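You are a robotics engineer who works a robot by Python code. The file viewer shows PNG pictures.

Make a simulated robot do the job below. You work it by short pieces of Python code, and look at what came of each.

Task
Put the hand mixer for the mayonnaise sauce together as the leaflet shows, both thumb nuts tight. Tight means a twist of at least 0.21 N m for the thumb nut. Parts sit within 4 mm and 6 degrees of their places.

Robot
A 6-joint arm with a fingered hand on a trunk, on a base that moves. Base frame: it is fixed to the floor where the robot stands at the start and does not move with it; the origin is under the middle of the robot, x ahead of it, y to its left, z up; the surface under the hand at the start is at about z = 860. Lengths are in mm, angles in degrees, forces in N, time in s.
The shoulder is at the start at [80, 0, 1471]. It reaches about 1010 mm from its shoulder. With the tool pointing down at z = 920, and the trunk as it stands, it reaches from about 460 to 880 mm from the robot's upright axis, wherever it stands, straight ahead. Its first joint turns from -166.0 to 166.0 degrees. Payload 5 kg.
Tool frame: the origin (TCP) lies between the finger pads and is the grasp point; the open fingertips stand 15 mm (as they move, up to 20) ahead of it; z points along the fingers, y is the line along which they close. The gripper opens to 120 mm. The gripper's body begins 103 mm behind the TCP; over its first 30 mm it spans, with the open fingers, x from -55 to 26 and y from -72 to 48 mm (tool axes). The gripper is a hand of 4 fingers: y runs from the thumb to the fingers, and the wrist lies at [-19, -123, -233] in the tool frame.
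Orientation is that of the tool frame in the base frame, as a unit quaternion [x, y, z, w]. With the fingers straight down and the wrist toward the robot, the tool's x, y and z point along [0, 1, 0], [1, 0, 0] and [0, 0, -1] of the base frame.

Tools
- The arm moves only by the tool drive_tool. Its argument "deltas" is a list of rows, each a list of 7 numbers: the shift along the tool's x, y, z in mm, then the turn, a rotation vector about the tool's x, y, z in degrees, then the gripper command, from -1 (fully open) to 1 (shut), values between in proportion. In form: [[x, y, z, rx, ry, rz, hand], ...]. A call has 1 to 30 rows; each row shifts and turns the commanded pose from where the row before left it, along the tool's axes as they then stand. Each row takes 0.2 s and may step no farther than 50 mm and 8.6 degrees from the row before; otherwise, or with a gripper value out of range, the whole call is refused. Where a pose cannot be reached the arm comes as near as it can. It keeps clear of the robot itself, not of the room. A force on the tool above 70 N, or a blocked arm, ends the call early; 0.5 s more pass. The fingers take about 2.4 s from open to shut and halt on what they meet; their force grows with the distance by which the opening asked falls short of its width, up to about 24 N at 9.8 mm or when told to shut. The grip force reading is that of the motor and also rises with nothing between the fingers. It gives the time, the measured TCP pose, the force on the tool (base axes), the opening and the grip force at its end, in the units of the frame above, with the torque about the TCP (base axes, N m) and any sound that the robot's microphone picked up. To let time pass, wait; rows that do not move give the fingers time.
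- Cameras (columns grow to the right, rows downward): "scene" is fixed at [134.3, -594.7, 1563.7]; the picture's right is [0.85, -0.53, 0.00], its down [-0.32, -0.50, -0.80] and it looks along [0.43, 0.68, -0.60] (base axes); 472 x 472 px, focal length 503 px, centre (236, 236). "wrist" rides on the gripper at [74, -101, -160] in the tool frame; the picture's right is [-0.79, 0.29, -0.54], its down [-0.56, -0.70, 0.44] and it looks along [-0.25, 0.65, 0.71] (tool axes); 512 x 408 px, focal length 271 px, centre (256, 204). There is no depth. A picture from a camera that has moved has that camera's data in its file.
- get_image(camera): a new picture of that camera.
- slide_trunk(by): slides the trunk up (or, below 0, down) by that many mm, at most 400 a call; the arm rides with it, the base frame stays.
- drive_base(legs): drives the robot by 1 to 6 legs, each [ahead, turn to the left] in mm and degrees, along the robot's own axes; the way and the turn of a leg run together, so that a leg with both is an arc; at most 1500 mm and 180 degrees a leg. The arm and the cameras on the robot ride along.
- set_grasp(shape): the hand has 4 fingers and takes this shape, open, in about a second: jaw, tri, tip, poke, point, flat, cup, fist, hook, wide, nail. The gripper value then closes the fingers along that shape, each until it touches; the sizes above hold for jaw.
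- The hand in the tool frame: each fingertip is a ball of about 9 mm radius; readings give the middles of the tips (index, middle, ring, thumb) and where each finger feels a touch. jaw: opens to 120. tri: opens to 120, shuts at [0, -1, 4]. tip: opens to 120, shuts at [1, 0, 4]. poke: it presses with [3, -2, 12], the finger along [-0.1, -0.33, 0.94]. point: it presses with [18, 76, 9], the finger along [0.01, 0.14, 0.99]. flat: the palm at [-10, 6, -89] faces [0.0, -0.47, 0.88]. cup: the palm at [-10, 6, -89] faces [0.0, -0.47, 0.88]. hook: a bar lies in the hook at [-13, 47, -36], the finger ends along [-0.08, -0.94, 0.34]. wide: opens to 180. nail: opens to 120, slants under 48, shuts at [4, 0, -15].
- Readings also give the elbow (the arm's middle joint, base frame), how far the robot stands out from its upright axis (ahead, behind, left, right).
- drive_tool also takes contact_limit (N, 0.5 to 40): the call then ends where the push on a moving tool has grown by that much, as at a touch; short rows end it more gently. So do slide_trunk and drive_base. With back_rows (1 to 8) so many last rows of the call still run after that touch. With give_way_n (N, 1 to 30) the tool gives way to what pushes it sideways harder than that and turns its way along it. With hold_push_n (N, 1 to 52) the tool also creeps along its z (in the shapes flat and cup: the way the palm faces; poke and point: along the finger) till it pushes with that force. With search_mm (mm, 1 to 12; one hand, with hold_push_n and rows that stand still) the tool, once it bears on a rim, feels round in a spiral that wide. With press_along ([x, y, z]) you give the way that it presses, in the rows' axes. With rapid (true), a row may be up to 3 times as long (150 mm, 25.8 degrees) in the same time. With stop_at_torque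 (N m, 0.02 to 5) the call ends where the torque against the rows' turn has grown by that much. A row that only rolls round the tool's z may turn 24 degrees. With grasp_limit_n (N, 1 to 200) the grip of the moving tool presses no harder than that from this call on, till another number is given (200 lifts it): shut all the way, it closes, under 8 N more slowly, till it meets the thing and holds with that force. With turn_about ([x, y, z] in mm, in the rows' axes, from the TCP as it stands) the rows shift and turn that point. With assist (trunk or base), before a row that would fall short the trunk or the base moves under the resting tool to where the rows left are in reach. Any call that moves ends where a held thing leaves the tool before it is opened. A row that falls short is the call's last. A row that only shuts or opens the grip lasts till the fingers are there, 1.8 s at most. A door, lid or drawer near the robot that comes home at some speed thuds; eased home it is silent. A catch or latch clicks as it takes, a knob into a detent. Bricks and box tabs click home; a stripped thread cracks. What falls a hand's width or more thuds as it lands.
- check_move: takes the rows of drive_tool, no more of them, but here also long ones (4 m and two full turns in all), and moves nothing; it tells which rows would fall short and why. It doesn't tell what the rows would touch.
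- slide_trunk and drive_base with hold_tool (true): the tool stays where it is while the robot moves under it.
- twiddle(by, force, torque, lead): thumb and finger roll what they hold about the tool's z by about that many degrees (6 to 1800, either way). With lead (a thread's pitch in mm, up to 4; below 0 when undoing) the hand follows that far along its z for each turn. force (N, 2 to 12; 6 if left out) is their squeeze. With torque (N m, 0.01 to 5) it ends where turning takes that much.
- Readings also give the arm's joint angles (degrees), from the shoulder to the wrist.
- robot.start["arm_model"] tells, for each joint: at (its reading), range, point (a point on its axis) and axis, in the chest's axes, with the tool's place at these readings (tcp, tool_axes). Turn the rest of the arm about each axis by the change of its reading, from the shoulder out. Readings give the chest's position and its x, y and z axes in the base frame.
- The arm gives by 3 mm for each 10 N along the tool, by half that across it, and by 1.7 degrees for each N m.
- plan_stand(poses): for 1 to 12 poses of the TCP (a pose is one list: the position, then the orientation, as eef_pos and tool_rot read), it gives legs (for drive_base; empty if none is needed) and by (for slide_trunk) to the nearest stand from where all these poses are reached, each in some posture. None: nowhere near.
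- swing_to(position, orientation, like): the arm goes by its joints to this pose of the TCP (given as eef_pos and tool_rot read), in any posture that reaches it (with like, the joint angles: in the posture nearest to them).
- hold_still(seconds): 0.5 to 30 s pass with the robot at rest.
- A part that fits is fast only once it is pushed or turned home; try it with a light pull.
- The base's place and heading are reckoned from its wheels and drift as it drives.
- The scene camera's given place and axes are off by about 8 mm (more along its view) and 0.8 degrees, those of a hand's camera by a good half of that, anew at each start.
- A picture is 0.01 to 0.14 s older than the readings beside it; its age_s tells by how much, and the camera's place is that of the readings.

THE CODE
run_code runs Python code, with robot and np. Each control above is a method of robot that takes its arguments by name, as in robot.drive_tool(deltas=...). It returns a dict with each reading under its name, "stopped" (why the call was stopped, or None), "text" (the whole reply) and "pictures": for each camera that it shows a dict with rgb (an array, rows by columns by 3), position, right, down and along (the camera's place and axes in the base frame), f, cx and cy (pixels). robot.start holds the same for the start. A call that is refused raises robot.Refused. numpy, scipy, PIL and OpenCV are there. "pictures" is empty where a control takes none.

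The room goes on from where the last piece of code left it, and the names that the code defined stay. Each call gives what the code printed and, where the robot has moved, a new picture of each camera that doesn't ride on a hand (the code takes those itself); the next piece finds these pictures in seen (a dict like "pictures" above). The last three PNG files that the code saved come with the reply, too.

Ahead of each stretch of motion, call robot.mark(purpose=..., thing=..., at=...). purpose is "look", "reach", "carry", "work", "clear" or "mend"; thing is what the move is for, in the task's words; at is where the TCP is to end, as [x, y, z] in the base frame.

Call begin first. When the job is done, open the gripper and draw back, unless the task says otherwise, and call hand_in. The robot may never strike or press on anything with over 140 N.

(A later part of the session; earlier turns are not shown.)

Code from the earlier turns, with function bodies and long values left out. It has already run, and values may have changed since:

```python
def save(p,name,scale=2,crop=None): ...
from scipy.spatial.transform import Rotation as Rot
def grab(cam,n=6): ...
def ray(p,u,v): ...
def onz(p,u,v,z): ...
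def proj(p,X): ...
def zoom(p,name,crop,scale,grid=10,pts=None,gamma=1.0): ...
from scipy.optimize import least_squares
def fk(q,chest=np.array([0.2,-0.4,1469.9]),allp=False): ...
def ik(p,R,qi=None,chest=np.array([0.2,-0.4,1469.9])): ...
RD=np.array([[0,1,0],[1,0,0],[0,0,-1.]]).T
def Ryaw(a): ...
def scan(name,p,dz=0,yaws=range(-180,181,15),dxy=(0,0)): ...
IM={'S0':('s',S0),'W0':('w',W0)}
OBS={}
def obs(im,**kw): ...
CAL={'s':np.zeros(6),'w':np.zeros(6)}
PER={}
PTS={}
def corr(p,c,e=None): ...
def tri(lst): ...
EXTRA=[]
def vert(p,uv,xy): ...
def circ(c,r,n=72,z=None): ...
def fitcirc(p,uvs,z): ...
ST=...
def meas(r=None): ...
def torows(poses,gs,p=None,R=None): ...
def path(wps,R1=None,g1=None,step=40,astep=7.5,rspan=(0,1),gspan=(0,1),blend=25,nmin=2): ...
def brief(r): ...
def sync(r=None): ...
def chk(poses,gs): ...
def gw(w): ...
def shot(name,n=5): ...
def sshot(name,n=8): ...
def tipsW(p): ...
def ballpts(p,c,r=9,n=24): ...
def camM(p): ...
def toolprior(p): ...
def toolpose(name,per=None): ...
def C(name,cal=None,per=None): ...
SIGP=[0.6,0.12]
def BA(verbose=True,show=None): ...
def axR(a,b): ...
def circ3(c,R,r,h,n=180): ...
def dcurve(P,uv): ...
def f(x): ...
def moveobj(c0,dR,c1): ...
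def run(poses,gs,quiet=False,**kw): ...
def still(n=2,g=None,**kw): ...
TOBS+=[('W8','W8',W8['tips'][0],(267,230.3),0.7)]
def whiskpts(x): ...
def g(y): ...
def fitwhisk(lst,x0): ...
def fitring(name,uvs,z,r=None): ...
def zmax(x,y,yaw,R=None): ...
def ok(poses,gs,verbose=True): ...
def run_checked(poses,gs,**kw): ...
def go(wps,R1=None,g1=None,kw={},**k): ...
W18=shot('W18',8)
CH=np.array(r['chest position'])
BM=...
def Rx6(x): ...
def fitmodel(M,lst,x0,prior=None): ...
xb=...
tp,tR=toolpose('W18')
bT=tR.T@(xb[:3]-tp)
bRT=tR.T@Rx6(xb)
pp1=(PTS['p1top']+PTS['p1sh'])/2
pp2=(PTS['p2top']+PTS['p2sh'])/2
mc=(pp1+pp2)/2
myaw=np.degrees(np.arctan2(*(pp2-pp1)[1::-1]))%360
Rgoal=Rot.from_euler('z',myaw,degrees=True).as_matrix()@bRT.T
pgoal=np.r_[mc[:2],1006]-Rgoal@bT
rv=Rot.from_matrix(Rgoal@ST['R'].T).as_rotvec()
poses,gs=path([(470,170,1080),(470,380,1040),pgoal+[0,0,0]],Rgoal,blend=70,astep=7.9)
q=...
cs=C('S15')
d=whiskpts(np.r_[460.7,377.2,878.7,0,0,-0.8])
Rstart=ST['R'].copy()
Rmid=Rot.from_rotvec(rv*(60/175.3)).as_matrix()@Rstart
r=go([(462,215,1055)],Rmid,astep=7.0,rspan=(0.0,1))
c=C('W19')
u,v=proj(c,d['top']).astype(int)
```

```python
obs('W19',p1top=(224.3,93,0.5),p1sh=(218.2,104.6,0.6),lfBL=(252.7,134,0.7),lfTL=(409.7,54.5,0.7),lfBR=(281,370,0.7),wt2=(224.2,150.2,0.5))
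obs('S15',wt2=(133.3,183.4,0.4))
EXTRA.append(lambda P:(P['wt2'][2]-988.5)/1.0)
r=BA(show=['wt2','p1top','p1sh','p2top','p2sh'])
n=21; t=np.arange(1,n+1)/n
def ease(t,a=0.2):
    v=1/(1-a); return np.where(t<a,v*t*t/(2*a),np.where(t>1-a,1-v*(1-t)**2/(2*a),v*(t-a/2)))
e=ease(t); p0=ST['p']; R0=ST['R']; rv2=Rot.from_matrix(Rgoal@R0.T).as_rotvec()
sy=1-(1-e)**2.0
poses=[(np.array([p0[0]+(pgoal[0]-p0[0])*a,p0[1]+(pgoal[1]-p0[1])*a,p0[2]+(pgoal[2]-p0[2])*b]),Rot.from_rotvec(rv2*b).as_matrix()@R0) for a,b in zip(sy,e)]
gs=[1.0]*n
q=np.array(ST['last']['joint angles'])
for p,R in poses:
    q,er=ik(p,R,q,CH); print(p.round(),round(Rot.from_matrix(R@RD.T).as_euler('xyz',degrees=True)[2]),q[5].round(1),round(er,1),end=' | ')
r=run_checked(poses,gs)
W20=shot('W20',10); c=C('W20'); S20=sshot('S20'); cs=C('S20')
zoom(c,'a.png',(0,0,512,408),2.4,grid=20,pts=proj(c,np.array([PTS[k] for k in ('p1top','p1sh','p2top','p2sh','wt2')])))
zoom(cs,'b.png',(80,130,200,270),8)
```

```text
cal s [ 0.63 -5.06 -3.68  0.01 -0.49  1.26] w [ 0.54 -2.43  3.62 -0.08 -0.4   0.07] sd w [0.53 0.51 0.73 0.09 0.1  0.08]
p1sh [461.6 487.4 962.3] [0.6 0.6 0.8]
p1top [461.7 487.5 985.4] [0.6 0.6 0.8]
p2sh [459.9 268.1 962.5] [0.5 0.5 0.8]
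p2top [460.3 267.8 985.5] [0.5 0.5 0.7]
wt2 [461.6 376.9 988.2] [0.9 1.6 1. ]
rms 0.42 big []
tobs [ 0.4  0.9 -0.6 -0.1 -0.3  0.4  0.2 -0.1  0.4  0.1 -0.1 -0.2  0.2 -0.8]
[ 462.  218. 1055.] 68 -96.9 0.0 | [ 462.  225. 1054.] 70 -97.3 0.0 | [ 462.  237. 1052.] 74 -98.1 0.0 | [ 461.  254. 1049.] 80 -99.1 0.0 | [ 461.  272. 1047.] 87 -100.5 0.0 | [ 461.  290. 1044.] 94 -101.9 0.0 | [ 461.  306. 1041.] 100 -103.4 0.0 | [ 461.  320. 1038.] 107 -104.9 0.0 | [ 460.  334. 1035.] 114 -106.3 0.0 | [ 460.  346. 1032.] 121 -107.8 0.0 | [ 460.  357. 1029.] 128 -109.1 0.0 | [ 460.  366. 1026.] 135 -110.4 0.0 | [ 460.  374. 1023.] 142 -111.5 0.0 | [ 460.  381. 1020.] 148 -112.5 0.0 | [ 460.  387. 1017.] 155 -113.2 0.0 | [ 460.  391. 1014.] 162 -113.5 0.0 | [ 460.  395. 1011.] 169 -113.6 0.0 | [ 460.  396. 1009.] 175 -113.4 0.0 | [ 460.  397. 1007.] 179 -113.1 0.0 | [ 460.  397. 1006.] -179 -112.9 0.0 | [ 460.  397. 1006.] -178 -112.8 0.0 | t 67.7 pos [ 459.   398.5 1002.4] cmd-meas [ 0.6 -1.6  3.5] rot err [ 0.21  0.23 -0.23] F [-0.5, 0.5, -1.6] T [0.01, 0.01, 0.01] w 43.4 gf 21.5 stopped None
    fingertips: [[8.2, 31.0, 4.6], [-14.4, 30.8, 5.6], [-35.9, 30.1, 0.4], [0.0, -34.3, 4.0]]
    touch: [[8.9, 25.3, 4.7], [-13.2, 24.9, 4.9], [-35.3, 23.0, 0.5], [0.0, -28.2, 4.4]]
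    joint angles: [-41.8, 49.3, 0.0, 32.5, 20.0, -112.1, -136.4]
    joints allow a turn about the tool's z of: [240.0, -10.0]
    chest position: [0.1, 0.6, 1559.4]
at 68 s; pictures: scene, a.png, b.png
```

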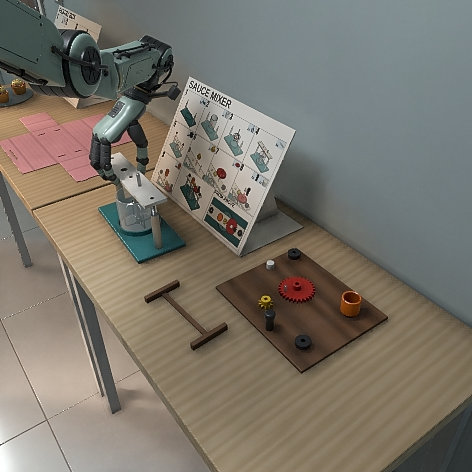

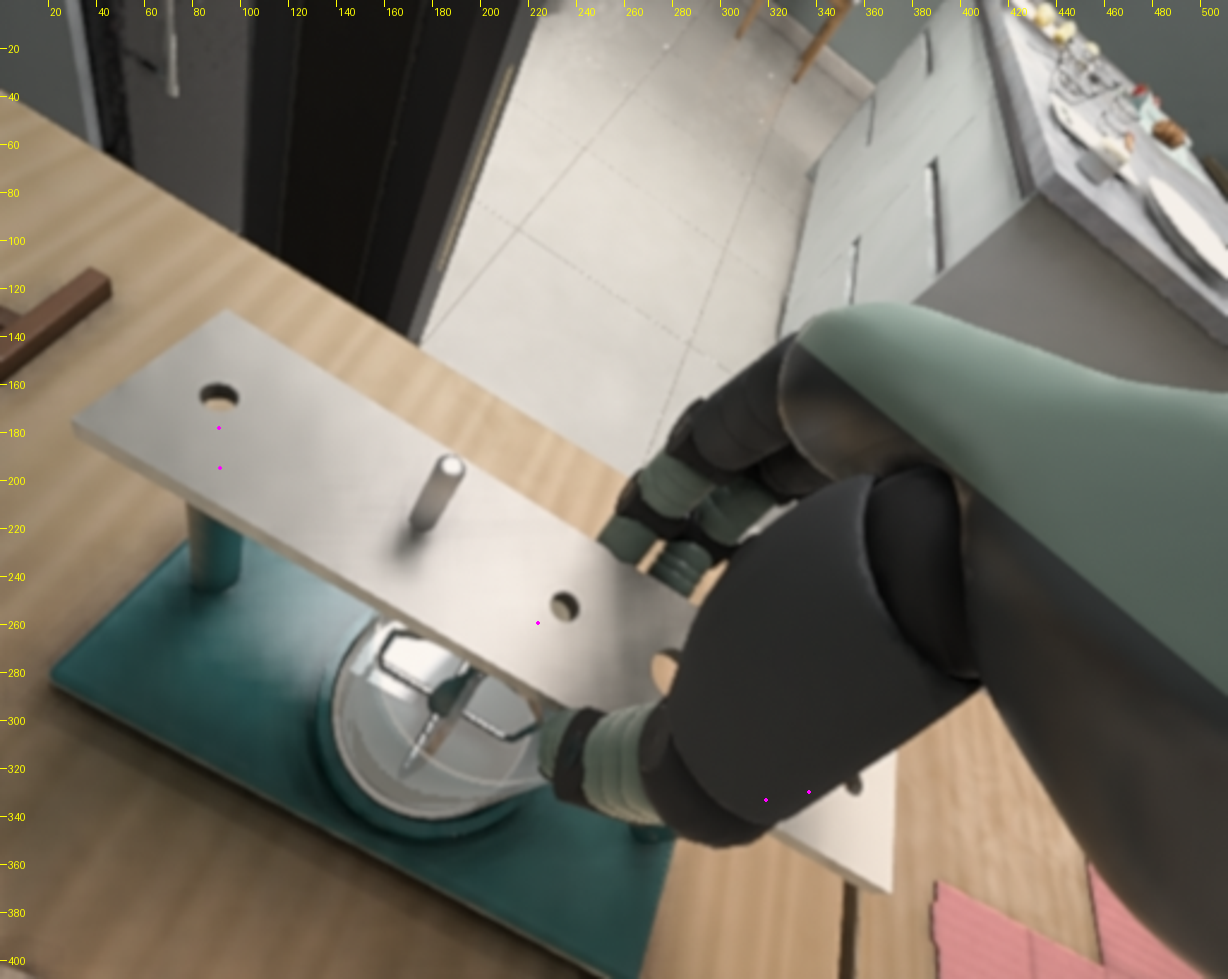

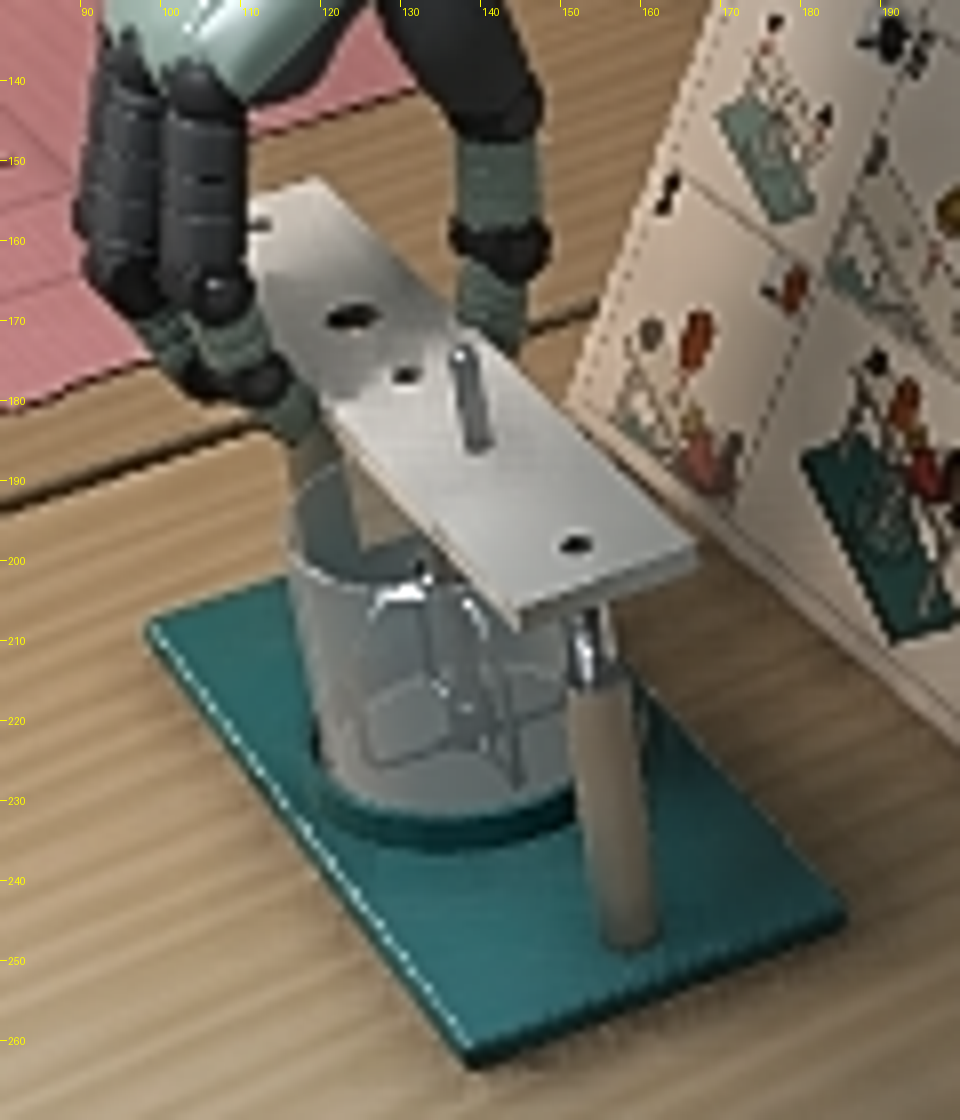

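```python
W20['usecmd']=False; W20.pop('tp',None); c=C('W20')
pp1=(PTS['p1top']+PTS['p1sh'])/2; pp2=(PTS['p2top']+PTS['p2sh'])/2; mc=(pp1+pp2)/2
def basemodel(c):
    L=[circ(pp2,9,32,z=872),circ(pp1,9,32,z=872),circ(mc,47.6,90,z=881),circ(mc,52.5,90,z=881),[PTS['bc3'],PTS['bc2']]]
    return proj(c,np.vstack(L))
zoom(c,'a.png',(10,115,210,300),6,pts=basemodel(c))
zoom(c,'b.png',(115,235,385,385),4.5,pts=basemodel(c))
c4=C('W10'); zoom(c4,'c.png',(15,220,315,400),4,pts=basemodel(c4))
```

```text
at 68 s; pictures: a.png, b.png, c.png
```

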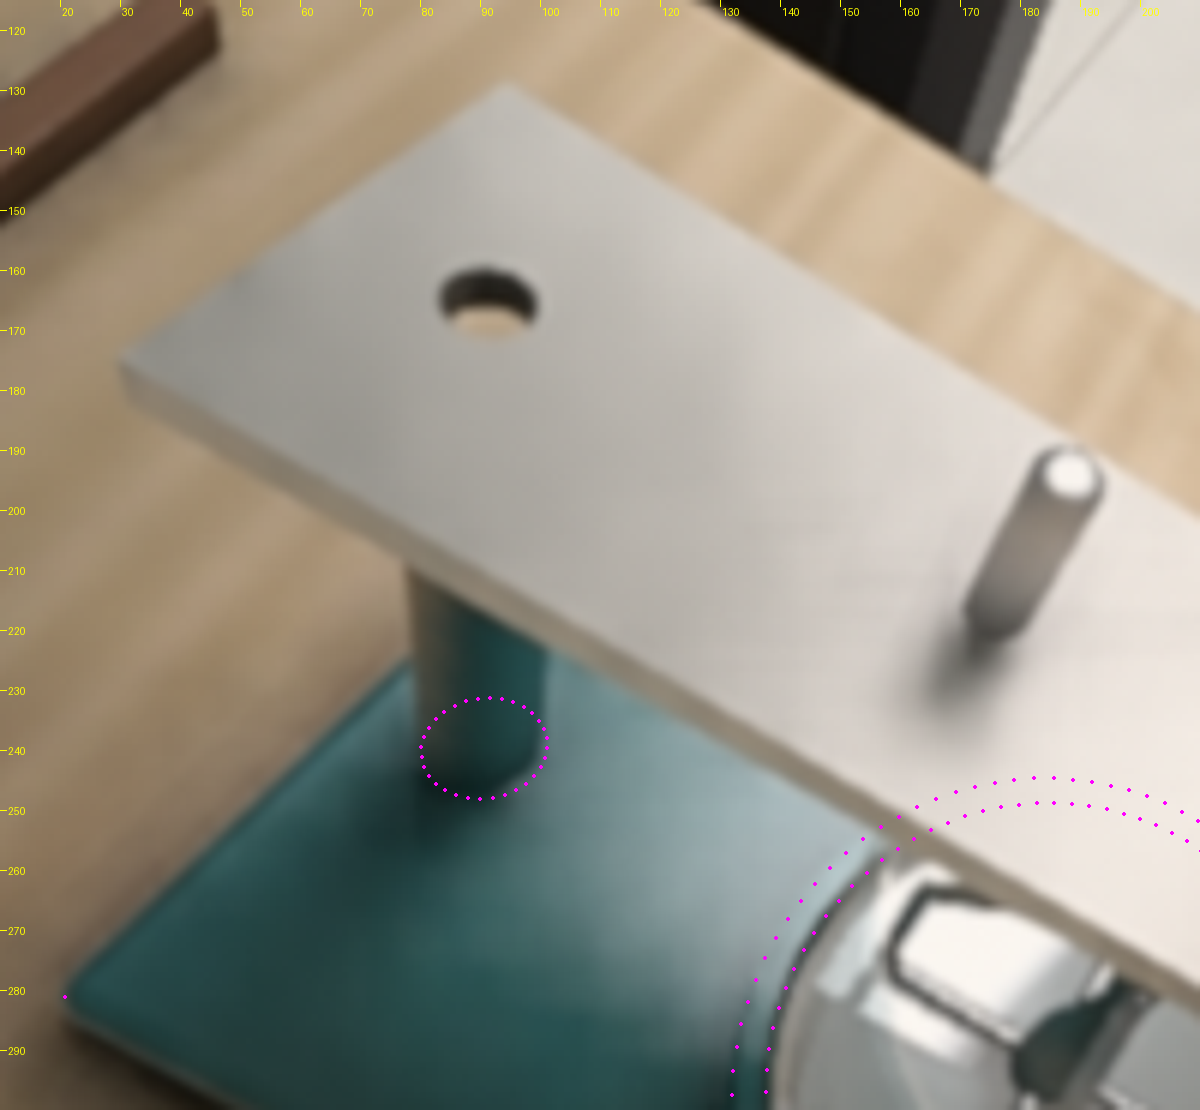

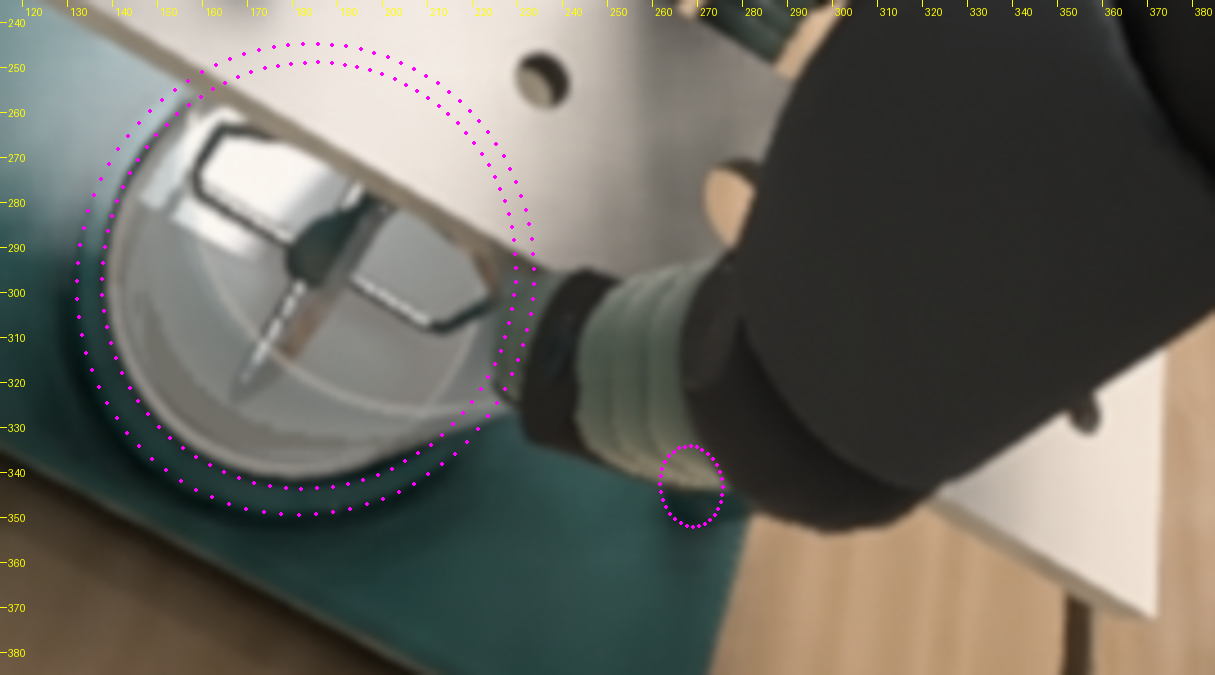

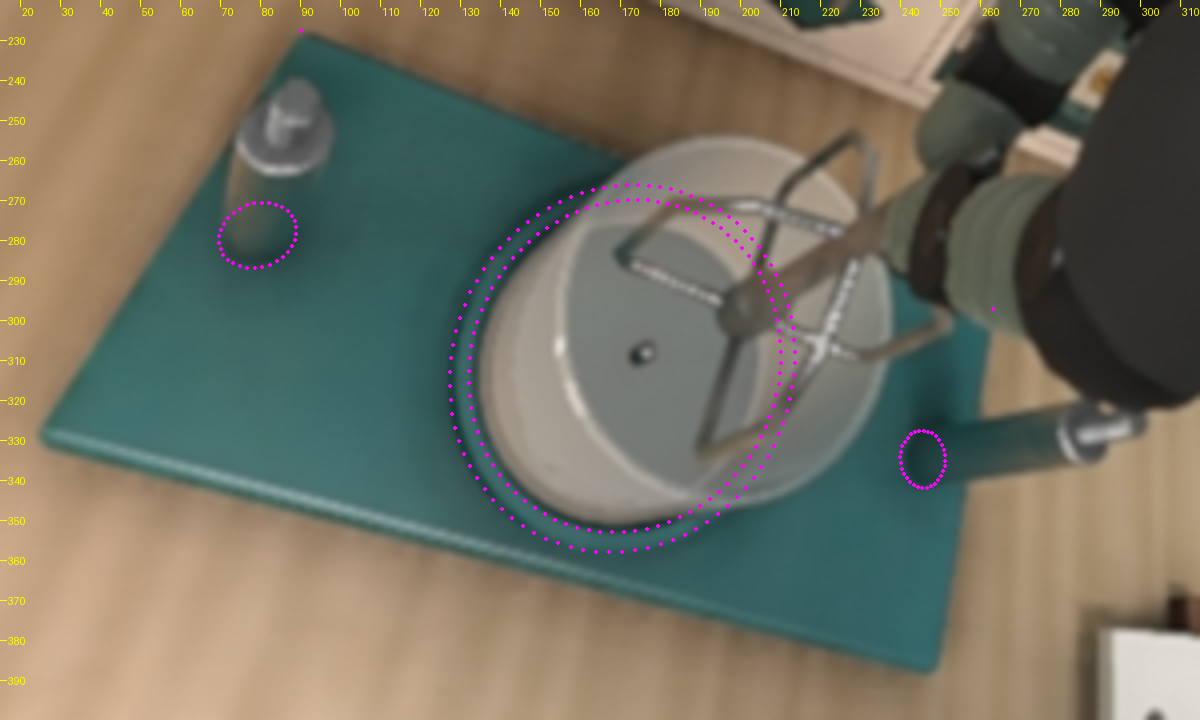

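```python
from scipy.ndimage import map_coordinates, gaussian_filter1d
def edge1(p,uv,n,rng=3.0,sign=0,tan=1.5):
    s=np.arange(-rng-1,rng+1.01,0.1); t=np.array([-n[1],n[0]]); prof=0
    for k in np.linspace(-tan,tan,5):
        X=uv[None]+s[:,None]*n[None]+k*t[None]-0.5
        prof=prof+np.stack([map_coordinates(p['rgb'][:,:,ch],[X[:,1],X[:,0]],order=1,mode='nearest') for ch in range(3)],1)/5
    dp=gaussian_filter1d(prof,5,axis=0,order=1)*10
    g=np.linalg.norm(dp,axis=1) if sign==0 else sign*dp.sum(1)/3**.5
    g=g[10:-10]; j=g.argmax()
    if j==0 or j==len(g)-1: return None,0
    return uv+s[10:-10][j]*n,g[j]
def edges(p,P2,closed=True,rng=2.5,sign=0,keep=None,thr=4,tan=1.0):
    P2=np.array(P2); T=(np.roll(P2,-1,0)-np.roll(P2,1,0)) if closed else np.gradient(P2,axis=0)
    N=np.c_[T[:,1],-T[:,0]]; N/=np.linalg.norm(N,axis=1)[:,None]
    if closed: N*=np.sign(((P2-P2.mean(0))*N).sum(1))[:,None]
    out=[]
    for uv,n in zip(P2,N):
        if keep is not None and not keep(uv): continue
        e,g=edge1(p,uv,n,rng,sign,tan)
        if e is not None and g>thr: out.append(e)
    return np.array(out)
def sil(p,c,r,z0,z1,n=8):
    d=np.array(c[:2])-p['position'][:2]; L=np.linalg.norm(d); d/=L; a=np.array([-d[1],d[0]]); out=[]
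    for s in (1,-1):
        q=np.array(c[:2])+s*r*a*np.sqrt(1-(r/L)**2)-d*r*r/L
        out.append(proj(p,np.c_[np.tile(q,(n,1)),np.linspace(z0,z1,n)]))
    return out
def axdist(p,uv,c):
    o,d=ray(p,*uv); d2=d[:2]/np.linalg.norm(d[:2]); w=np.array(c[:2])-o[:2]; return d2[0]*w[1]-d2[1]*w[0]
for nm,pp,z0,z1 in (('W20',pp2,880,900),('W14',pp2,890,950),('W10',pp2,905,950),('W4',pp1,890,950),('W19',pp1,905,950),('S0',pp2,890,950),('S0',pp1,890,950)):
    p=C(nm); res=[]
    for L in sil(p,pp,9,z0,z1):
        E=edges(p,L,closed=False,rng=2); res.append(np.median([axdist(p,e,pp) for e in E]) if len(E) else np.nan)
    print(nm,np.round(res,2),'offset',np.mean(res).round(2),'r',(abs(res[0]-res[1])/2).round(2))
def dark_centroid(p,uv,R=5):
    g=p['rgb'].mean(2); u,v=uv; yy,xx=np.mgrid[:g.shape[0],:g.shape[1]]+0.5
    d=np.hypot(xx-u,(yy-v)*1.4); bg=np.median(g[(d>R-1)&(d<R+0.5)]); w=np.clip(bg-g-10,0,None)*(d<R-0.5)
    return np.array([(w*xx).sum(),(w*yy).sum()])/w.sum()
for k,uv,R in (('h1',(152,198),4.5),('mid',(130.5,176.8),4),('big',(124,169.5),5.5)): print(k,dark_centroid(S20,uv,R).round(2))
ob20={'h1':(91.3,165.4),'mid':(235.5,252.8),'pin':(188.2,193.9),'C':(94.5,128.3),'D':(29.6,175.8),'B':(372,372.2),'h2':(356,326.3)}
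xb=fitmodel(BM,[('W20',ob20)],np.r_[mc[:2],1004,0,0,myaw])
print({k:proj(C('S20'),xb[:3]+Rx6(xb)@np.array(v,float)).round(2) for k,v in BM.items()})
```

```text
W20 [-9.27  8.15] offset -0.56 r 8.71
W14 [-8.01  9.85] offset 0.92 r 8.93
W10 [-8.12  8.79] offset 0.33 r 8.46
W4 [-8.67  9.18] offset 0.26 r 8.92
W19 [-7.79  9.15] offset 0.68 r 8.47
S0 [-9.11  9.11] offset 0.0 r 9.11
S0 [-8.39  9.  ] offset 0.31 r 8.69
h1 [152.09 198.14]
mid [130.68 176.48]
big [124.04 169.66]
fit [ 459.8   379.14 1002.22    0.54   -0.34  270.43] res [ 0.7  0.4 -0.  -0.3 -0.1  0.6  0.2 -0.  -0.6 -0.4  0.3  0.9 -0.4 -1.2] sd [0.13 0.14 0.21 0.13 0.42 0.08]
{'h1': array([151.92, 199.26]), 'h2': array([112.56, 158.55]), 'mid': array([130.96, 177.58]), 'big': array([124.  , 170.38]), 'pin': array([137.8 , 174.88]), 'C': array([144.22, 207.24]), 'D': array([167.01, 199.25]), 'B': array([119.8, 152.6]), 'A': array([ 99.39, 158.6 ])}
at 68 s; pictures: none, as the robot has not moved
```

```python
zoom(C('W20'),'a.png',(340,340,480,408),8)
zoom(C('W19'),'b.png',(160,10,290,95),8)
zoom(C('S20'),'c.png',(0,100,120,200),9)
```

```text
at 68 s; pictures: a.png, b.png, c.png
```

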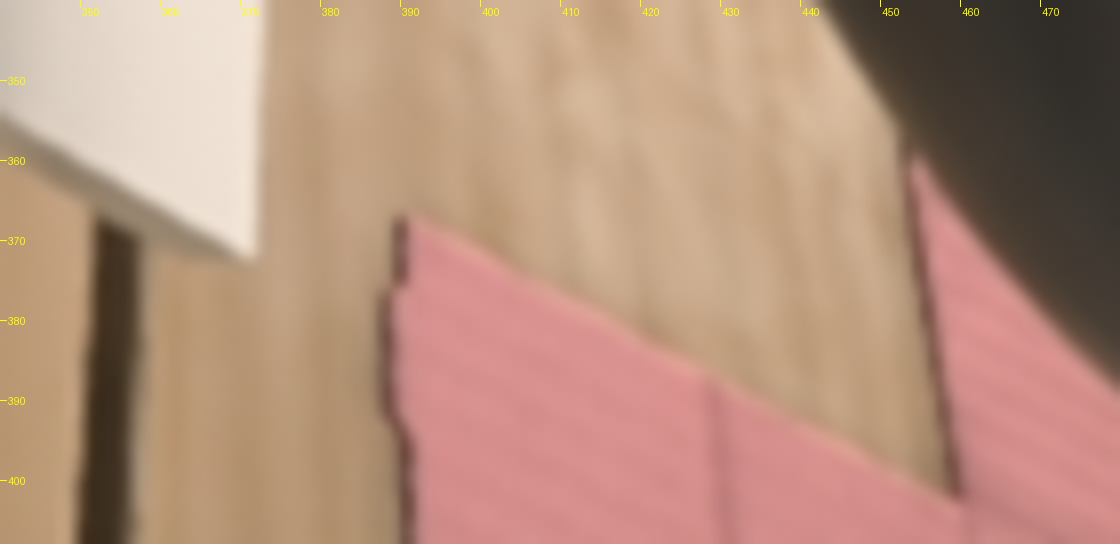

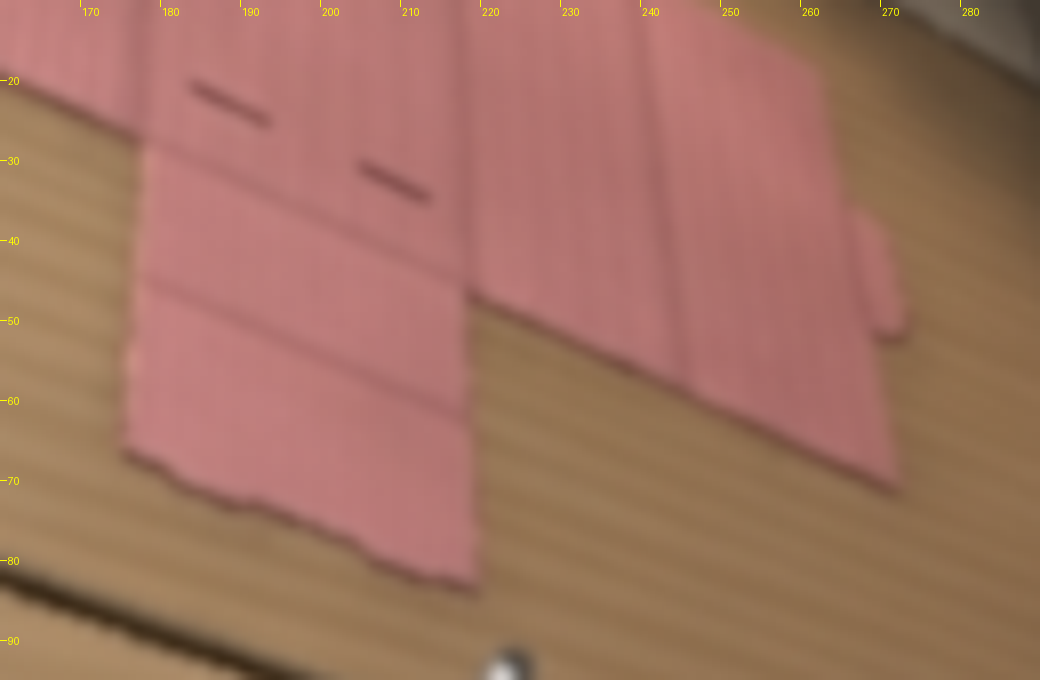

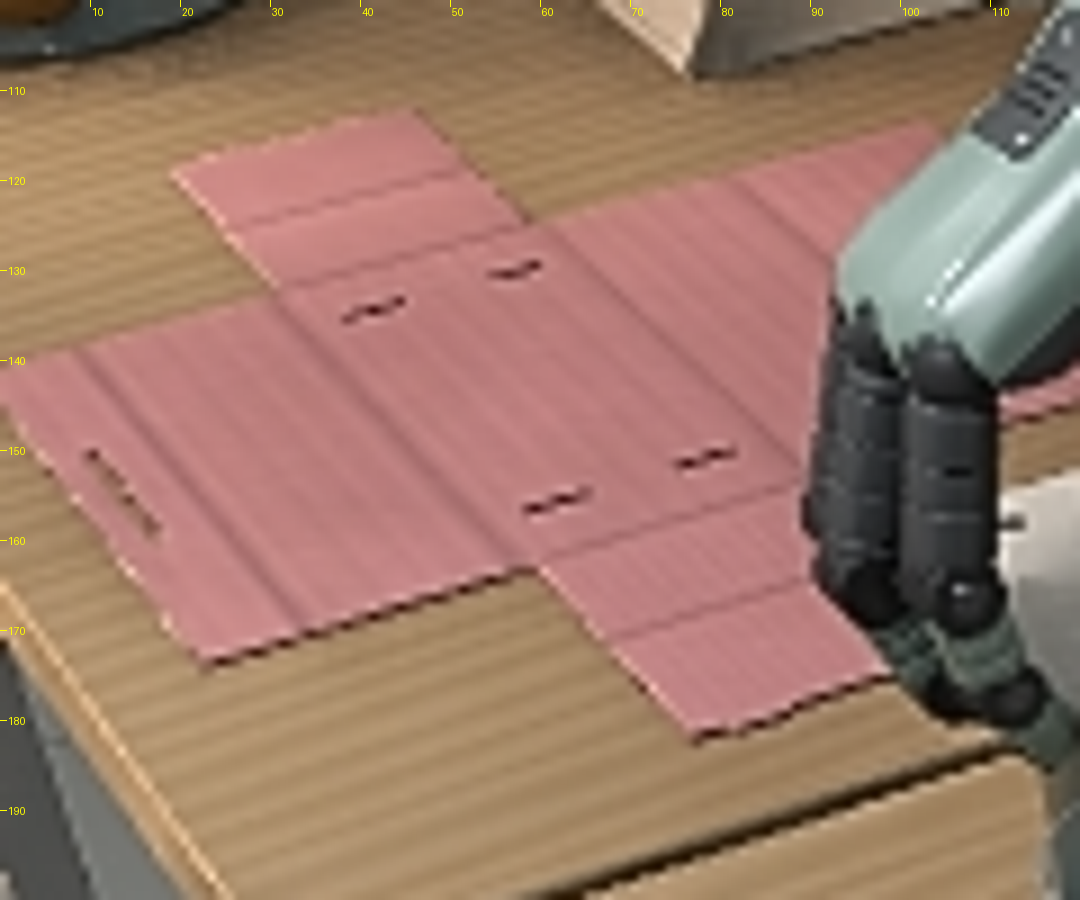

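```python
zoom(C('W20'),'a.png',(0,100,70,170),10)
zoom(C('W19'),'b.png',(60,360,180,408),9)
zoom(C('S20'),'c.png',(135,272,240,358),10)
```

```text
at 68 s; pictures: a.png, b.png, c.png
```

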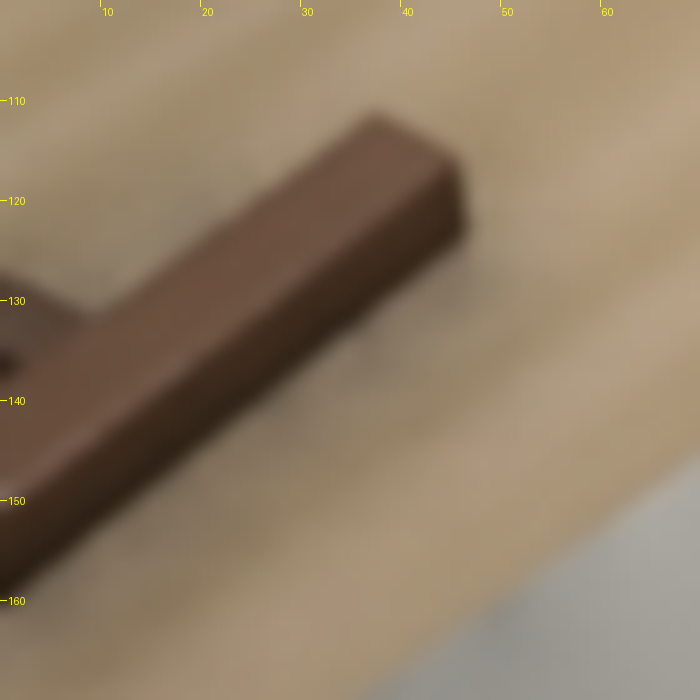

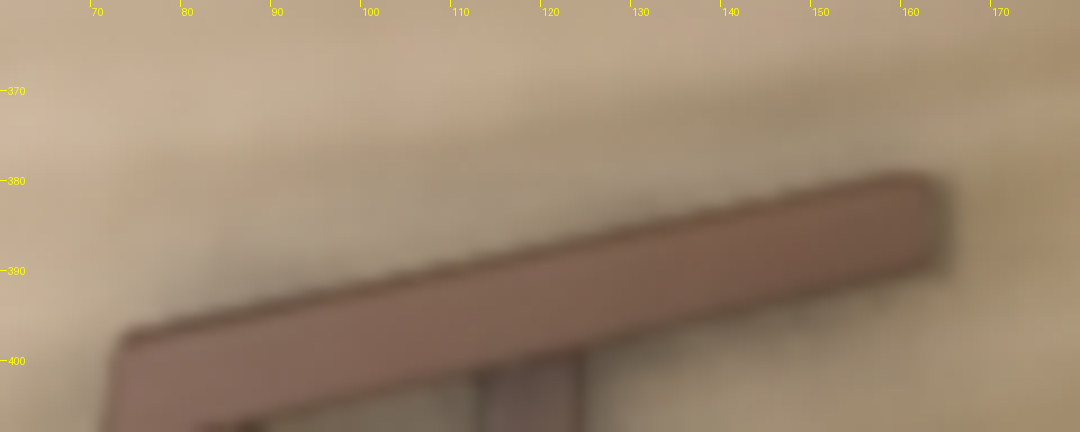

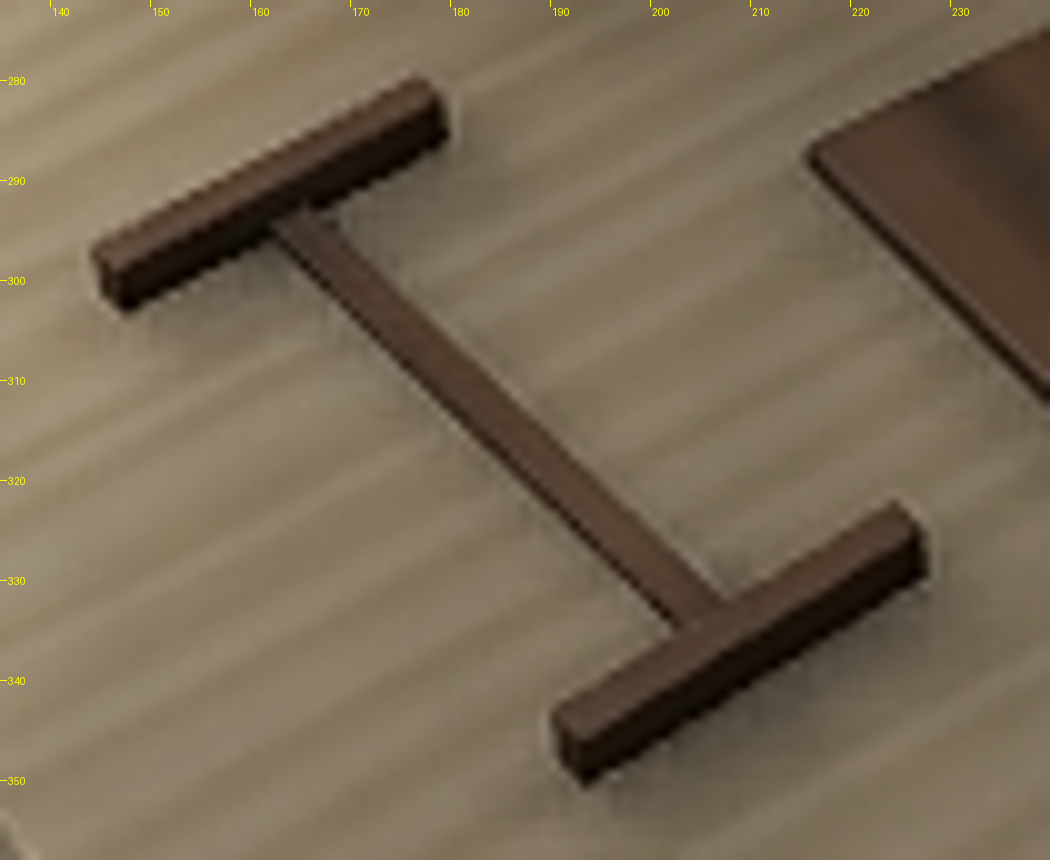

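```python
obs('W20',pinkA=(390.5,366.2,0.6),pinkB=(460.3,402.7,0.6),restA=(46,115.7,0.6),restB=(37.3,110.7,0.6),bc3=(20.3,281.5,1.0))
obs('W19',pinkA=(175.2,66,0.5),pinkB=(178,27.3,0.6),restA=(73,397.3,0.6))
obs('S20',pinkA=(76.8,182,0.5),pinkB=(59.7,162.5,0.5),restA=(144,296.7,0.5),restB=(146.5,299,0.5))
obs('W15',restA=(81.5,255.3,0.6),restB=(93.7,261.5,0.6))
SIL=[]
for nm,k,z0,z1 in (('W20','p2',880,900),('W14','p2',890,950),('W10','p2',905,950),('W4','p1',890,950),('W19','p1',905,950),('S0','p2',890,950),('S0','p1',890,950)):
    p=C(nm); pp=PTS[k+'sh']; EE=[edges(p,L,closed=False,rng=2) for L in sil(p,pp,9,z0,z1)]
    SIL.append((nm,k,EE))
RINGE={}
for nm,keep in (('W20',lambda q:q[1]>300 and q[0]<210),('W10',lambda q:q[0]<150 or (q[1]>345 and q[0]<185)),('W1',lambda q:q[0]>5 and q[1]<400),('W4',lambda q:q[0]<172 and q[1]>255 or (q[1]>330 and q[0]<200)),('W14',lambda q:q[0]>5 and q[1]>165)):
    p=C(nm); RINGE[nm]=edges(p,proj(p,circ(mc,52,40,z=882)),rng=2,sign=-1,keep=keep,thr=2); print(nm,len(RINGE[nm]),fitcirc(p,RINGE[nm],882))
def BA2(ex0,exf,show=()):
    names=sorted({k for (_,k) in OBS if sum(1 for (i,kk) in OBS if kk==k)>1})
    wims=[n for n in IM if IM[n][0]=='w' and any(i==n for (i,_) in OBS)]
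    X0=[PTS[k] if k in PTS else tri([(C(i),OBS[(i,k)][:2]) for (i,kk) in OBS if kk==k]) for k in names]
    x0=np.r_[CAL['s'],CAL['w'],np.ravel([PER.get(n,np.zeros(6)) for n in wims]),np.ravel(X0),ex0]; ne=len(ex0)
    keys=[k for k in OBS if k[1] in names]; ims=sorted({k[0] for k in keys}|{t[0] for t in TOBS}); keys=sorted(keys,key=lambda k:ims.index(k[0]))
    G={i:([names.index(k[1]) for k in keys if k[0]==i],np.array([OBS[k][:2] for k in keys if k[0]==i]),np.array([[OBS[k][2] if len(OBS[k])>2 else .4] for k in keys if k[0]==i])) for i in ims}
    o=12+6*len(wims)
    def f(x):
        cal={'s':x[:6],'w':x[6:12]}; per={n:x[12+6*j:18+6*j] for j,n in enumerate(wims)}; X=x[o:-ne].reshape(-1,3)
        cams={n:C(n,cal,per) for n in ims}; r=[]
        for i in ims:
            if len(G[i][0]): r.append(((proj(cams[i],X[G[i][0]])-G[i][1])/G[i][2]).ravel())
        for (i,wi,t,uv,s) in TOBS:
            tp,tR=toolpose(wi,per); r.append((proj(cams[i],tp+tR@np.array(t))-uv)/s)
        r.append(cal['s']/np.array([6,6,10,.6,.6,.6])); r.append(cal['w']/np.array([3,3,5,.35,.35,.35]))
        for n in wims: r.append(per[n]/np.array([SIGP[0]]*3+[SIGP[1]]*3))
        P=dict(zip(names,X))
        for e in EXTRA: r.append(np.atleast_1d(e(P)))
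        ex=exf(x[-ne:],P,cams); f.n=len(ex); r.append(ex)
        return np.concatenate(r)
    r=least_squares(f,x0,loss='soft_l1',f_scale=2,max_nfev=12); x=r.x
    CAL.update({'s':x[:6],'w':x[6:12]}); PER.update({n:x[12+6*j:18+6*j] for j,n in enumerate(wims)}); PTS.update(zip(names,x[o:-ne].reshape(-1,3)))
    print('cal s',CAL['s'].round(2),'w',CAL['w'].round(2)); 
    for n in show: print(n,PTS[n].round(2))
    res=r.fun[:2*len(keys)].reshape(-1,2); print('rms',np.sqrt((res**2).mean()).round(2),'big',[(keys[j],res[j].round(1).tolist()) for j in range(len(keys)) if np.abs(res[j]).max()>2.0])
    print('extra',x[-ne:].round(2),'\nres',r.fun[-f.n:].round(1)); return x[-ne:]
def onzs(p,uv,z):
    d=p['along']+np.outer((uv[:,0]-p['cx'])/p['f'],p['right'])+np.outer((uv[:,1]-p['cy'])/p['f'],p['down']); return p['position']+d*((z-p['position'][2])/d[:,2])[:,None]
def basef(e,P,cams):
    r=[]; pc={k:(P[k+'sh']+P[k+'top'])/2 for k in ('p1','p2')}; m=(pc['p1']+pc['p2'])/2
    for nm,k,EE in SIL: r.append([np.mean([axdist(cams[nm],E.mean(0),pc[k]) for E in EE])/(0.3 if nm[0]=='W' else 0.5)])
    for nm,E in RINGE.items(): r.append((np.linalg.norm(onzs(cams[nm],E[::2],e[1])[:,:2]-m[:2],axis=1)-e[0])/0.6)
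    r.append([(np.linalg.norm(pc['p1']-pc['p2'])-220)/0.3])
    return np.concatenate(r)
os20={'h1':(152.09,198.14),'mid':(130.68,176.48),'big':(124.04,169.66),'C':(144.3,206),'D':(167.2,197.8),'pin':(137.8,174.2)}
def exf(e,P,cams):
    x=e[2:8]; R=Rx6(x); r=[basef(e,P,cams)]
    for k,uv in ob20.items(): r.append((proj(cams['W20'],x[:3]+R@np.array(BM[k],float))-uv)/(0.35 if k in('h1','mid','pin') else 0.7))
    for k,uv in os20.items(): r.append((proj(cams['S20'],x[:3]+R@np.array(BM[k],float))-uv)/(0.3 if k in('h1','mid','big') else 0.6))
    return np.concatenate(r)
e=BA2(np.r_[52,882,xb],exf,show=('p1top','p1sh','p2top','p2sh','wt2')); xb=e[2:]; print(PER['W20'],toolpose('W20')[0])
```

```text
W20 11 (array([462.90916458, 377.3050404 ]), np.float64(50.81367391682168))
W10 17 (array([461.78172018, 376.40392053]), np.float64(52.55365240070438))
W1 23 (array([461.11717689, 377.74058517]), np.float64(52.43144850204671))
W4 11 (array([462.21138162, 376.39659021]), np.float64(52.468922709814336))
W14 11 (array([462.68812905, 379.11898859]), np.float64(52.482415169618164))
cal s [ 0.32 -4.32 -3.47  0.04 -0.46  1.21] w [ 0.77 -2.43  3.71 -0.07 -0.44  0.07]
p1top [462.1  487.62 984.99]
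p1sh [462.03 487.55 961.82]
p2top [460.42 267.52 985.1 ]
p2sh [460.06 267.86 961.95]
wt2 [461.54 376.66 988.04]
rms 0.44 big []
extra [  52.    885.01  459.91  379.48 1003.56    0.38   -0.64  270.56] 
res [ 0.5  1.6  0.4  0.2  0.7 -0.5 -0.   1.5  0.3 -0.2 -0.4 -0.2  1.4 -0.   0.2 -0.6 -0.2 -0.3 -0.2  0.2 -0.3  0.1  0.2 -0.3  0.   0.1  0.  -0.1  0.2
  0.2 -0.2 -0.   0.  -0.  -0.6 -0.3 -0.1 -0.2 -0.2  0.   0.  -0.1  0.   0.2 -0.   0.3 -0.3  0.5  0.4  0.2 -0.5  0.3  1.  -0.6 -0.5 -2.3 -1.1  0.8
  1.6 -0.4 -1.5 -0.7  0.4  0.5  1.  -0.7 -0.1 -0.2  0.4 -0.4  0.6 -0.3 -0.4]
[-0.1064489   0.26622983  0.89481796  0.02820148  0.06939495  0.02706718] [ 458.31293061  398.07938666 1003.60788793]
at 68 s; pictures: none, as the robot has not moved
```

```python
pp1=(PTS['p1top']+PTS['p1sh'])/2; pp2=(PTS['p2top']+PTS['p2sh'])/2; mc=(pp1+pp2)/2; myaw=np.degrees(np.arctan2(*(pp2-pp1)[1::-1]))%360
dR=Rot.from_euler('z',myaw,degrees=True).as_matrix()@Rx6(xb).T
p1,R1=moveobj(xb[:3],dR,np.r_[mc[0],mc[1]-0.1,1001.5])
poses=[(p1,R1),(p1-[0,0,1],R1)]+[(p1-[0,0,d],R1) for d in (2.5,4,5.5,7,8.5,10,12,14)]
r=run_checked(poses,[1.0]*len(poses),contact_limit=3)
W21=shot('W21',10); c=C('W21'); S21=sshot('S21'); cs=C('S21')
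zoom(c,'a.png',(10,110,400,400),3.1,grid=20,pts=proj(c,np.array([PTS[k] for k in ('p1top','p1sh','p2top','p2sh','wt2')])))
zoom(cs,'b.png',(80,130,200,270),8)
```

```text
t 70.1 pos [460.9 396.1 987.3] cmd-meas [ 0.3 -1.1  2.5] rot err [ 0.16  0.26 -0.35] F [-0.1, -0.8, -1.0] T [0.05, 0.01, 0.01] w 43.4 gf 21.8 stopped None
    fingertips: [[8.2, 31.0, 4.6], [-14.4, 30.8, 5.6], [-35.9, 30.1, 0.4], [0.0, -34.3, 4.0]]
    touch: [[7.9, 25.4, 5.2], [-14.2, 24.0, 5.1], [-35.1, 22.5, 0.1], [-0.5, -28.1, 3.3]]
    joint angles: [-41.2, 52.9, 0.0, 21.9, 19.8, -106.1, -138.2]
    joints allow a turn about the tool's z of: [280.0, 0.0]
    chest position: [0.1, 0.3, 1559.4]
at 70 s; pictures: scene, a.png, b.png
```

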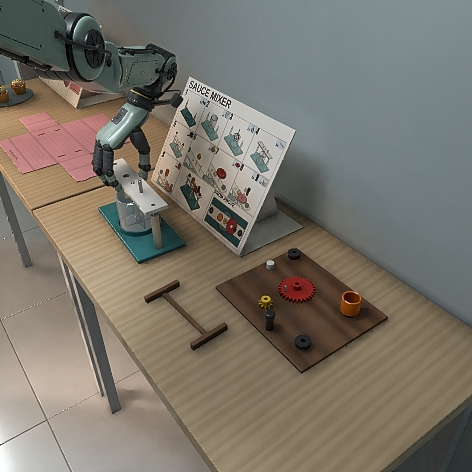

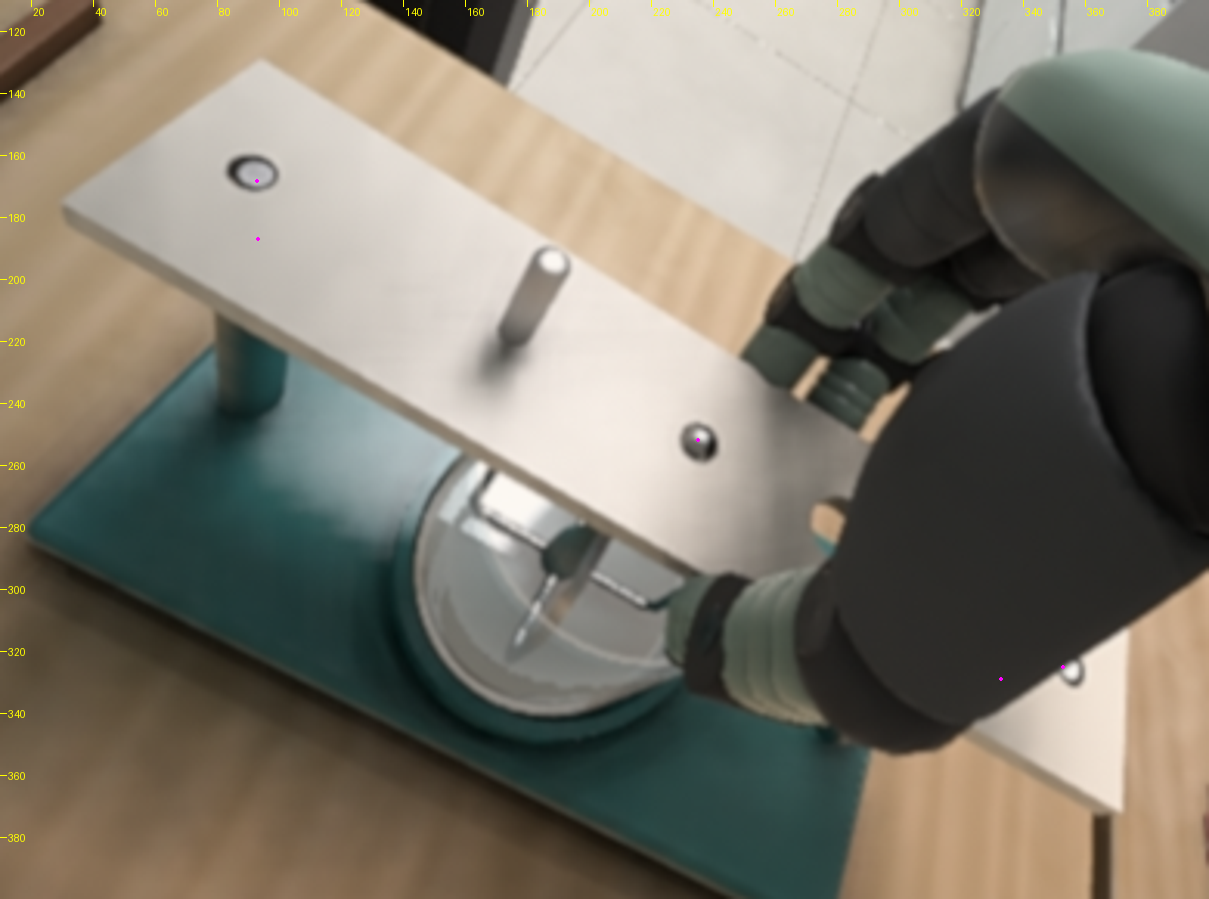

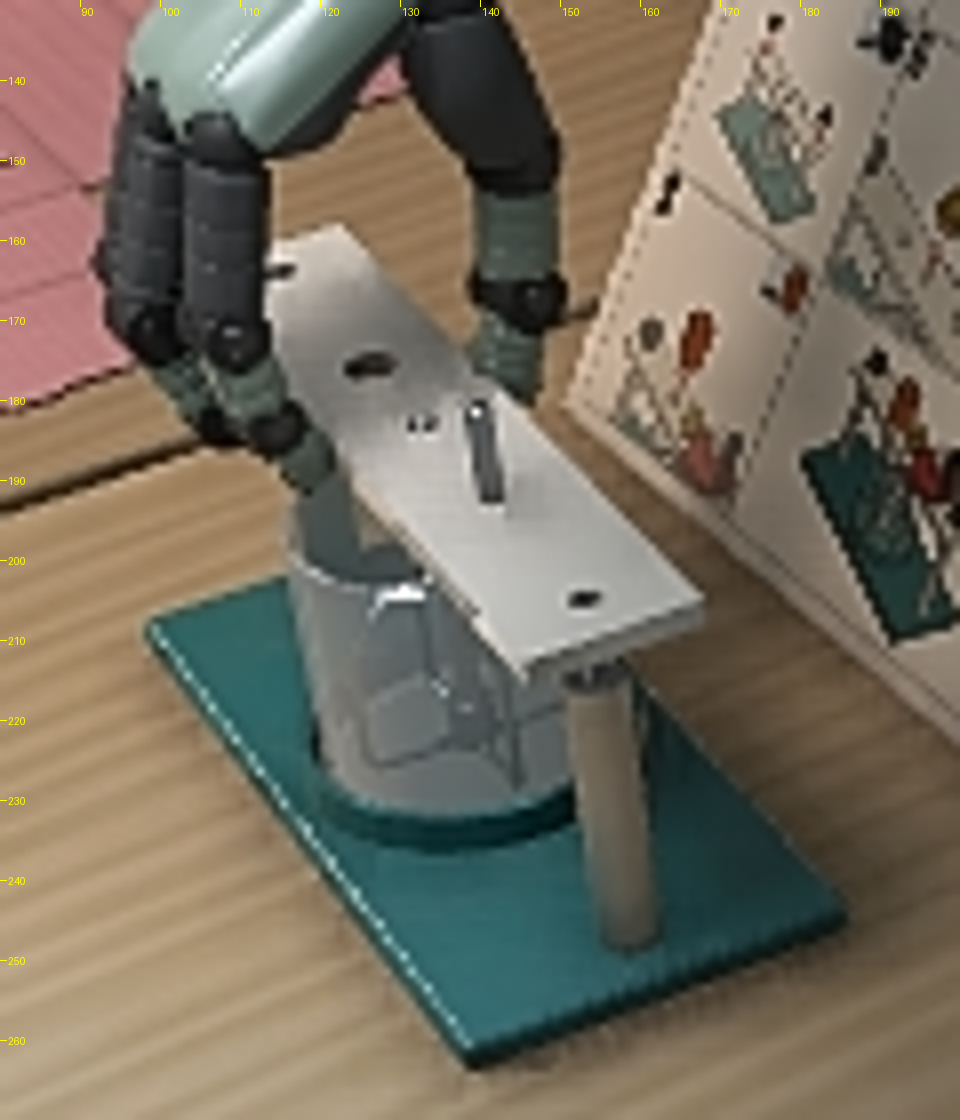

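```python
p1=ST['p'].copy()
poses=[(p1-[0,0,d],ST['R']) for d in (3,6,9,12,14,16,17.5,19)]
print(ok(poses,[1]*len(poses)), ik(poses[-1][0]-[0,0,2.5],ST['R'],ST['last']['joint angles'],CH))
```

```text
would fall short: row 4, 7 (row 4: the arm is stretched; short by 5.0 mm and 0.0 degrees; the last pose is in reach with the trunk moved by -50.0 mm; with assist the robot looks for a place from which the rows are in reach)
fingertips at the last pose, as now bent (base frame): [[431.0, 387.0, 964.0], [430.0, 408.0, 962.0], [431.0, 430.0, 965.0], [496.0, 396.0, 965.0]]
False (array([ -41.07543463,   56.14889436,    0.        ,   11.93106042,   19.45272519,  -99.15171034, -140.49919656]), np.float64(4.846405054796388))
at 70 s; pictures: scene
```

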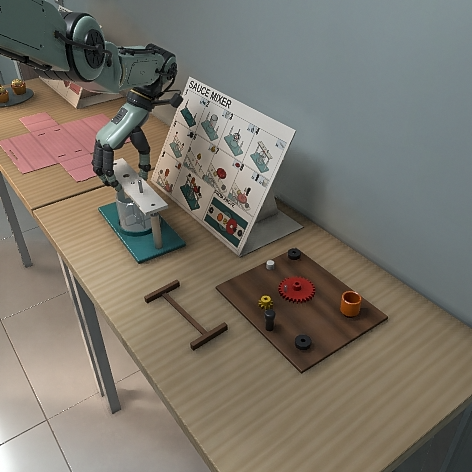

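```python
r=robot.slide_trunk(by=-19,contact_limit=5); ST['last']=r; brief(r); print(r['trunk travel left (down, up)'])
W22=shot('W22',8); W22['usecmd']=False; c=C('W22'); S22=sshot('S22'); cs=C('S22')
zoom(c,'a.png',(10,110,400,400),3.1,grid=20,pts=proj(c,np.array([PTS[k] for k in ('p1top','p1sh','p2top','p2sh','wt2')])))
zoom(cs,'b.png',(80,130,200,270),8)
```

```text
t 71.8 pos [461.4 394.6 976.1] cmd-meas [-0.2  0.4 13.7] rot err [ 0.17  0.1  -0.42] F [-0.1, -0.2, 1.8] T [-0.03, 0.0, 0.03] w 43.4 gf 22.0 stopped the force on the tool changed by as much as was asked; the commanded pose is now the measured one
    fingertips: [[8.2, 31.0, 4.6], [-14.4, 30.8, 5.6], [-36.0, 30.1, 0.4], [0.0, -34.3, 4.0]]
    touch: [[8.3, 24.7, 4.9], [-14.0, 23.7, 4.4], [-34.6, 23.1, 0.3], [-0.3, -27.0, 3.9]]
    joint angles: [-41.3, 53.5, 0.0, 20.8, 19.7, -105.6, -138.3]
    chest position: [0.1, -0.3, 1547.3]
    stopped: the force on the tool changed by as much as was asked; the commanded pose is now the measured one
[-827.0, 13.0]
at 72 s; pictures: scene, a.png, b.png
```

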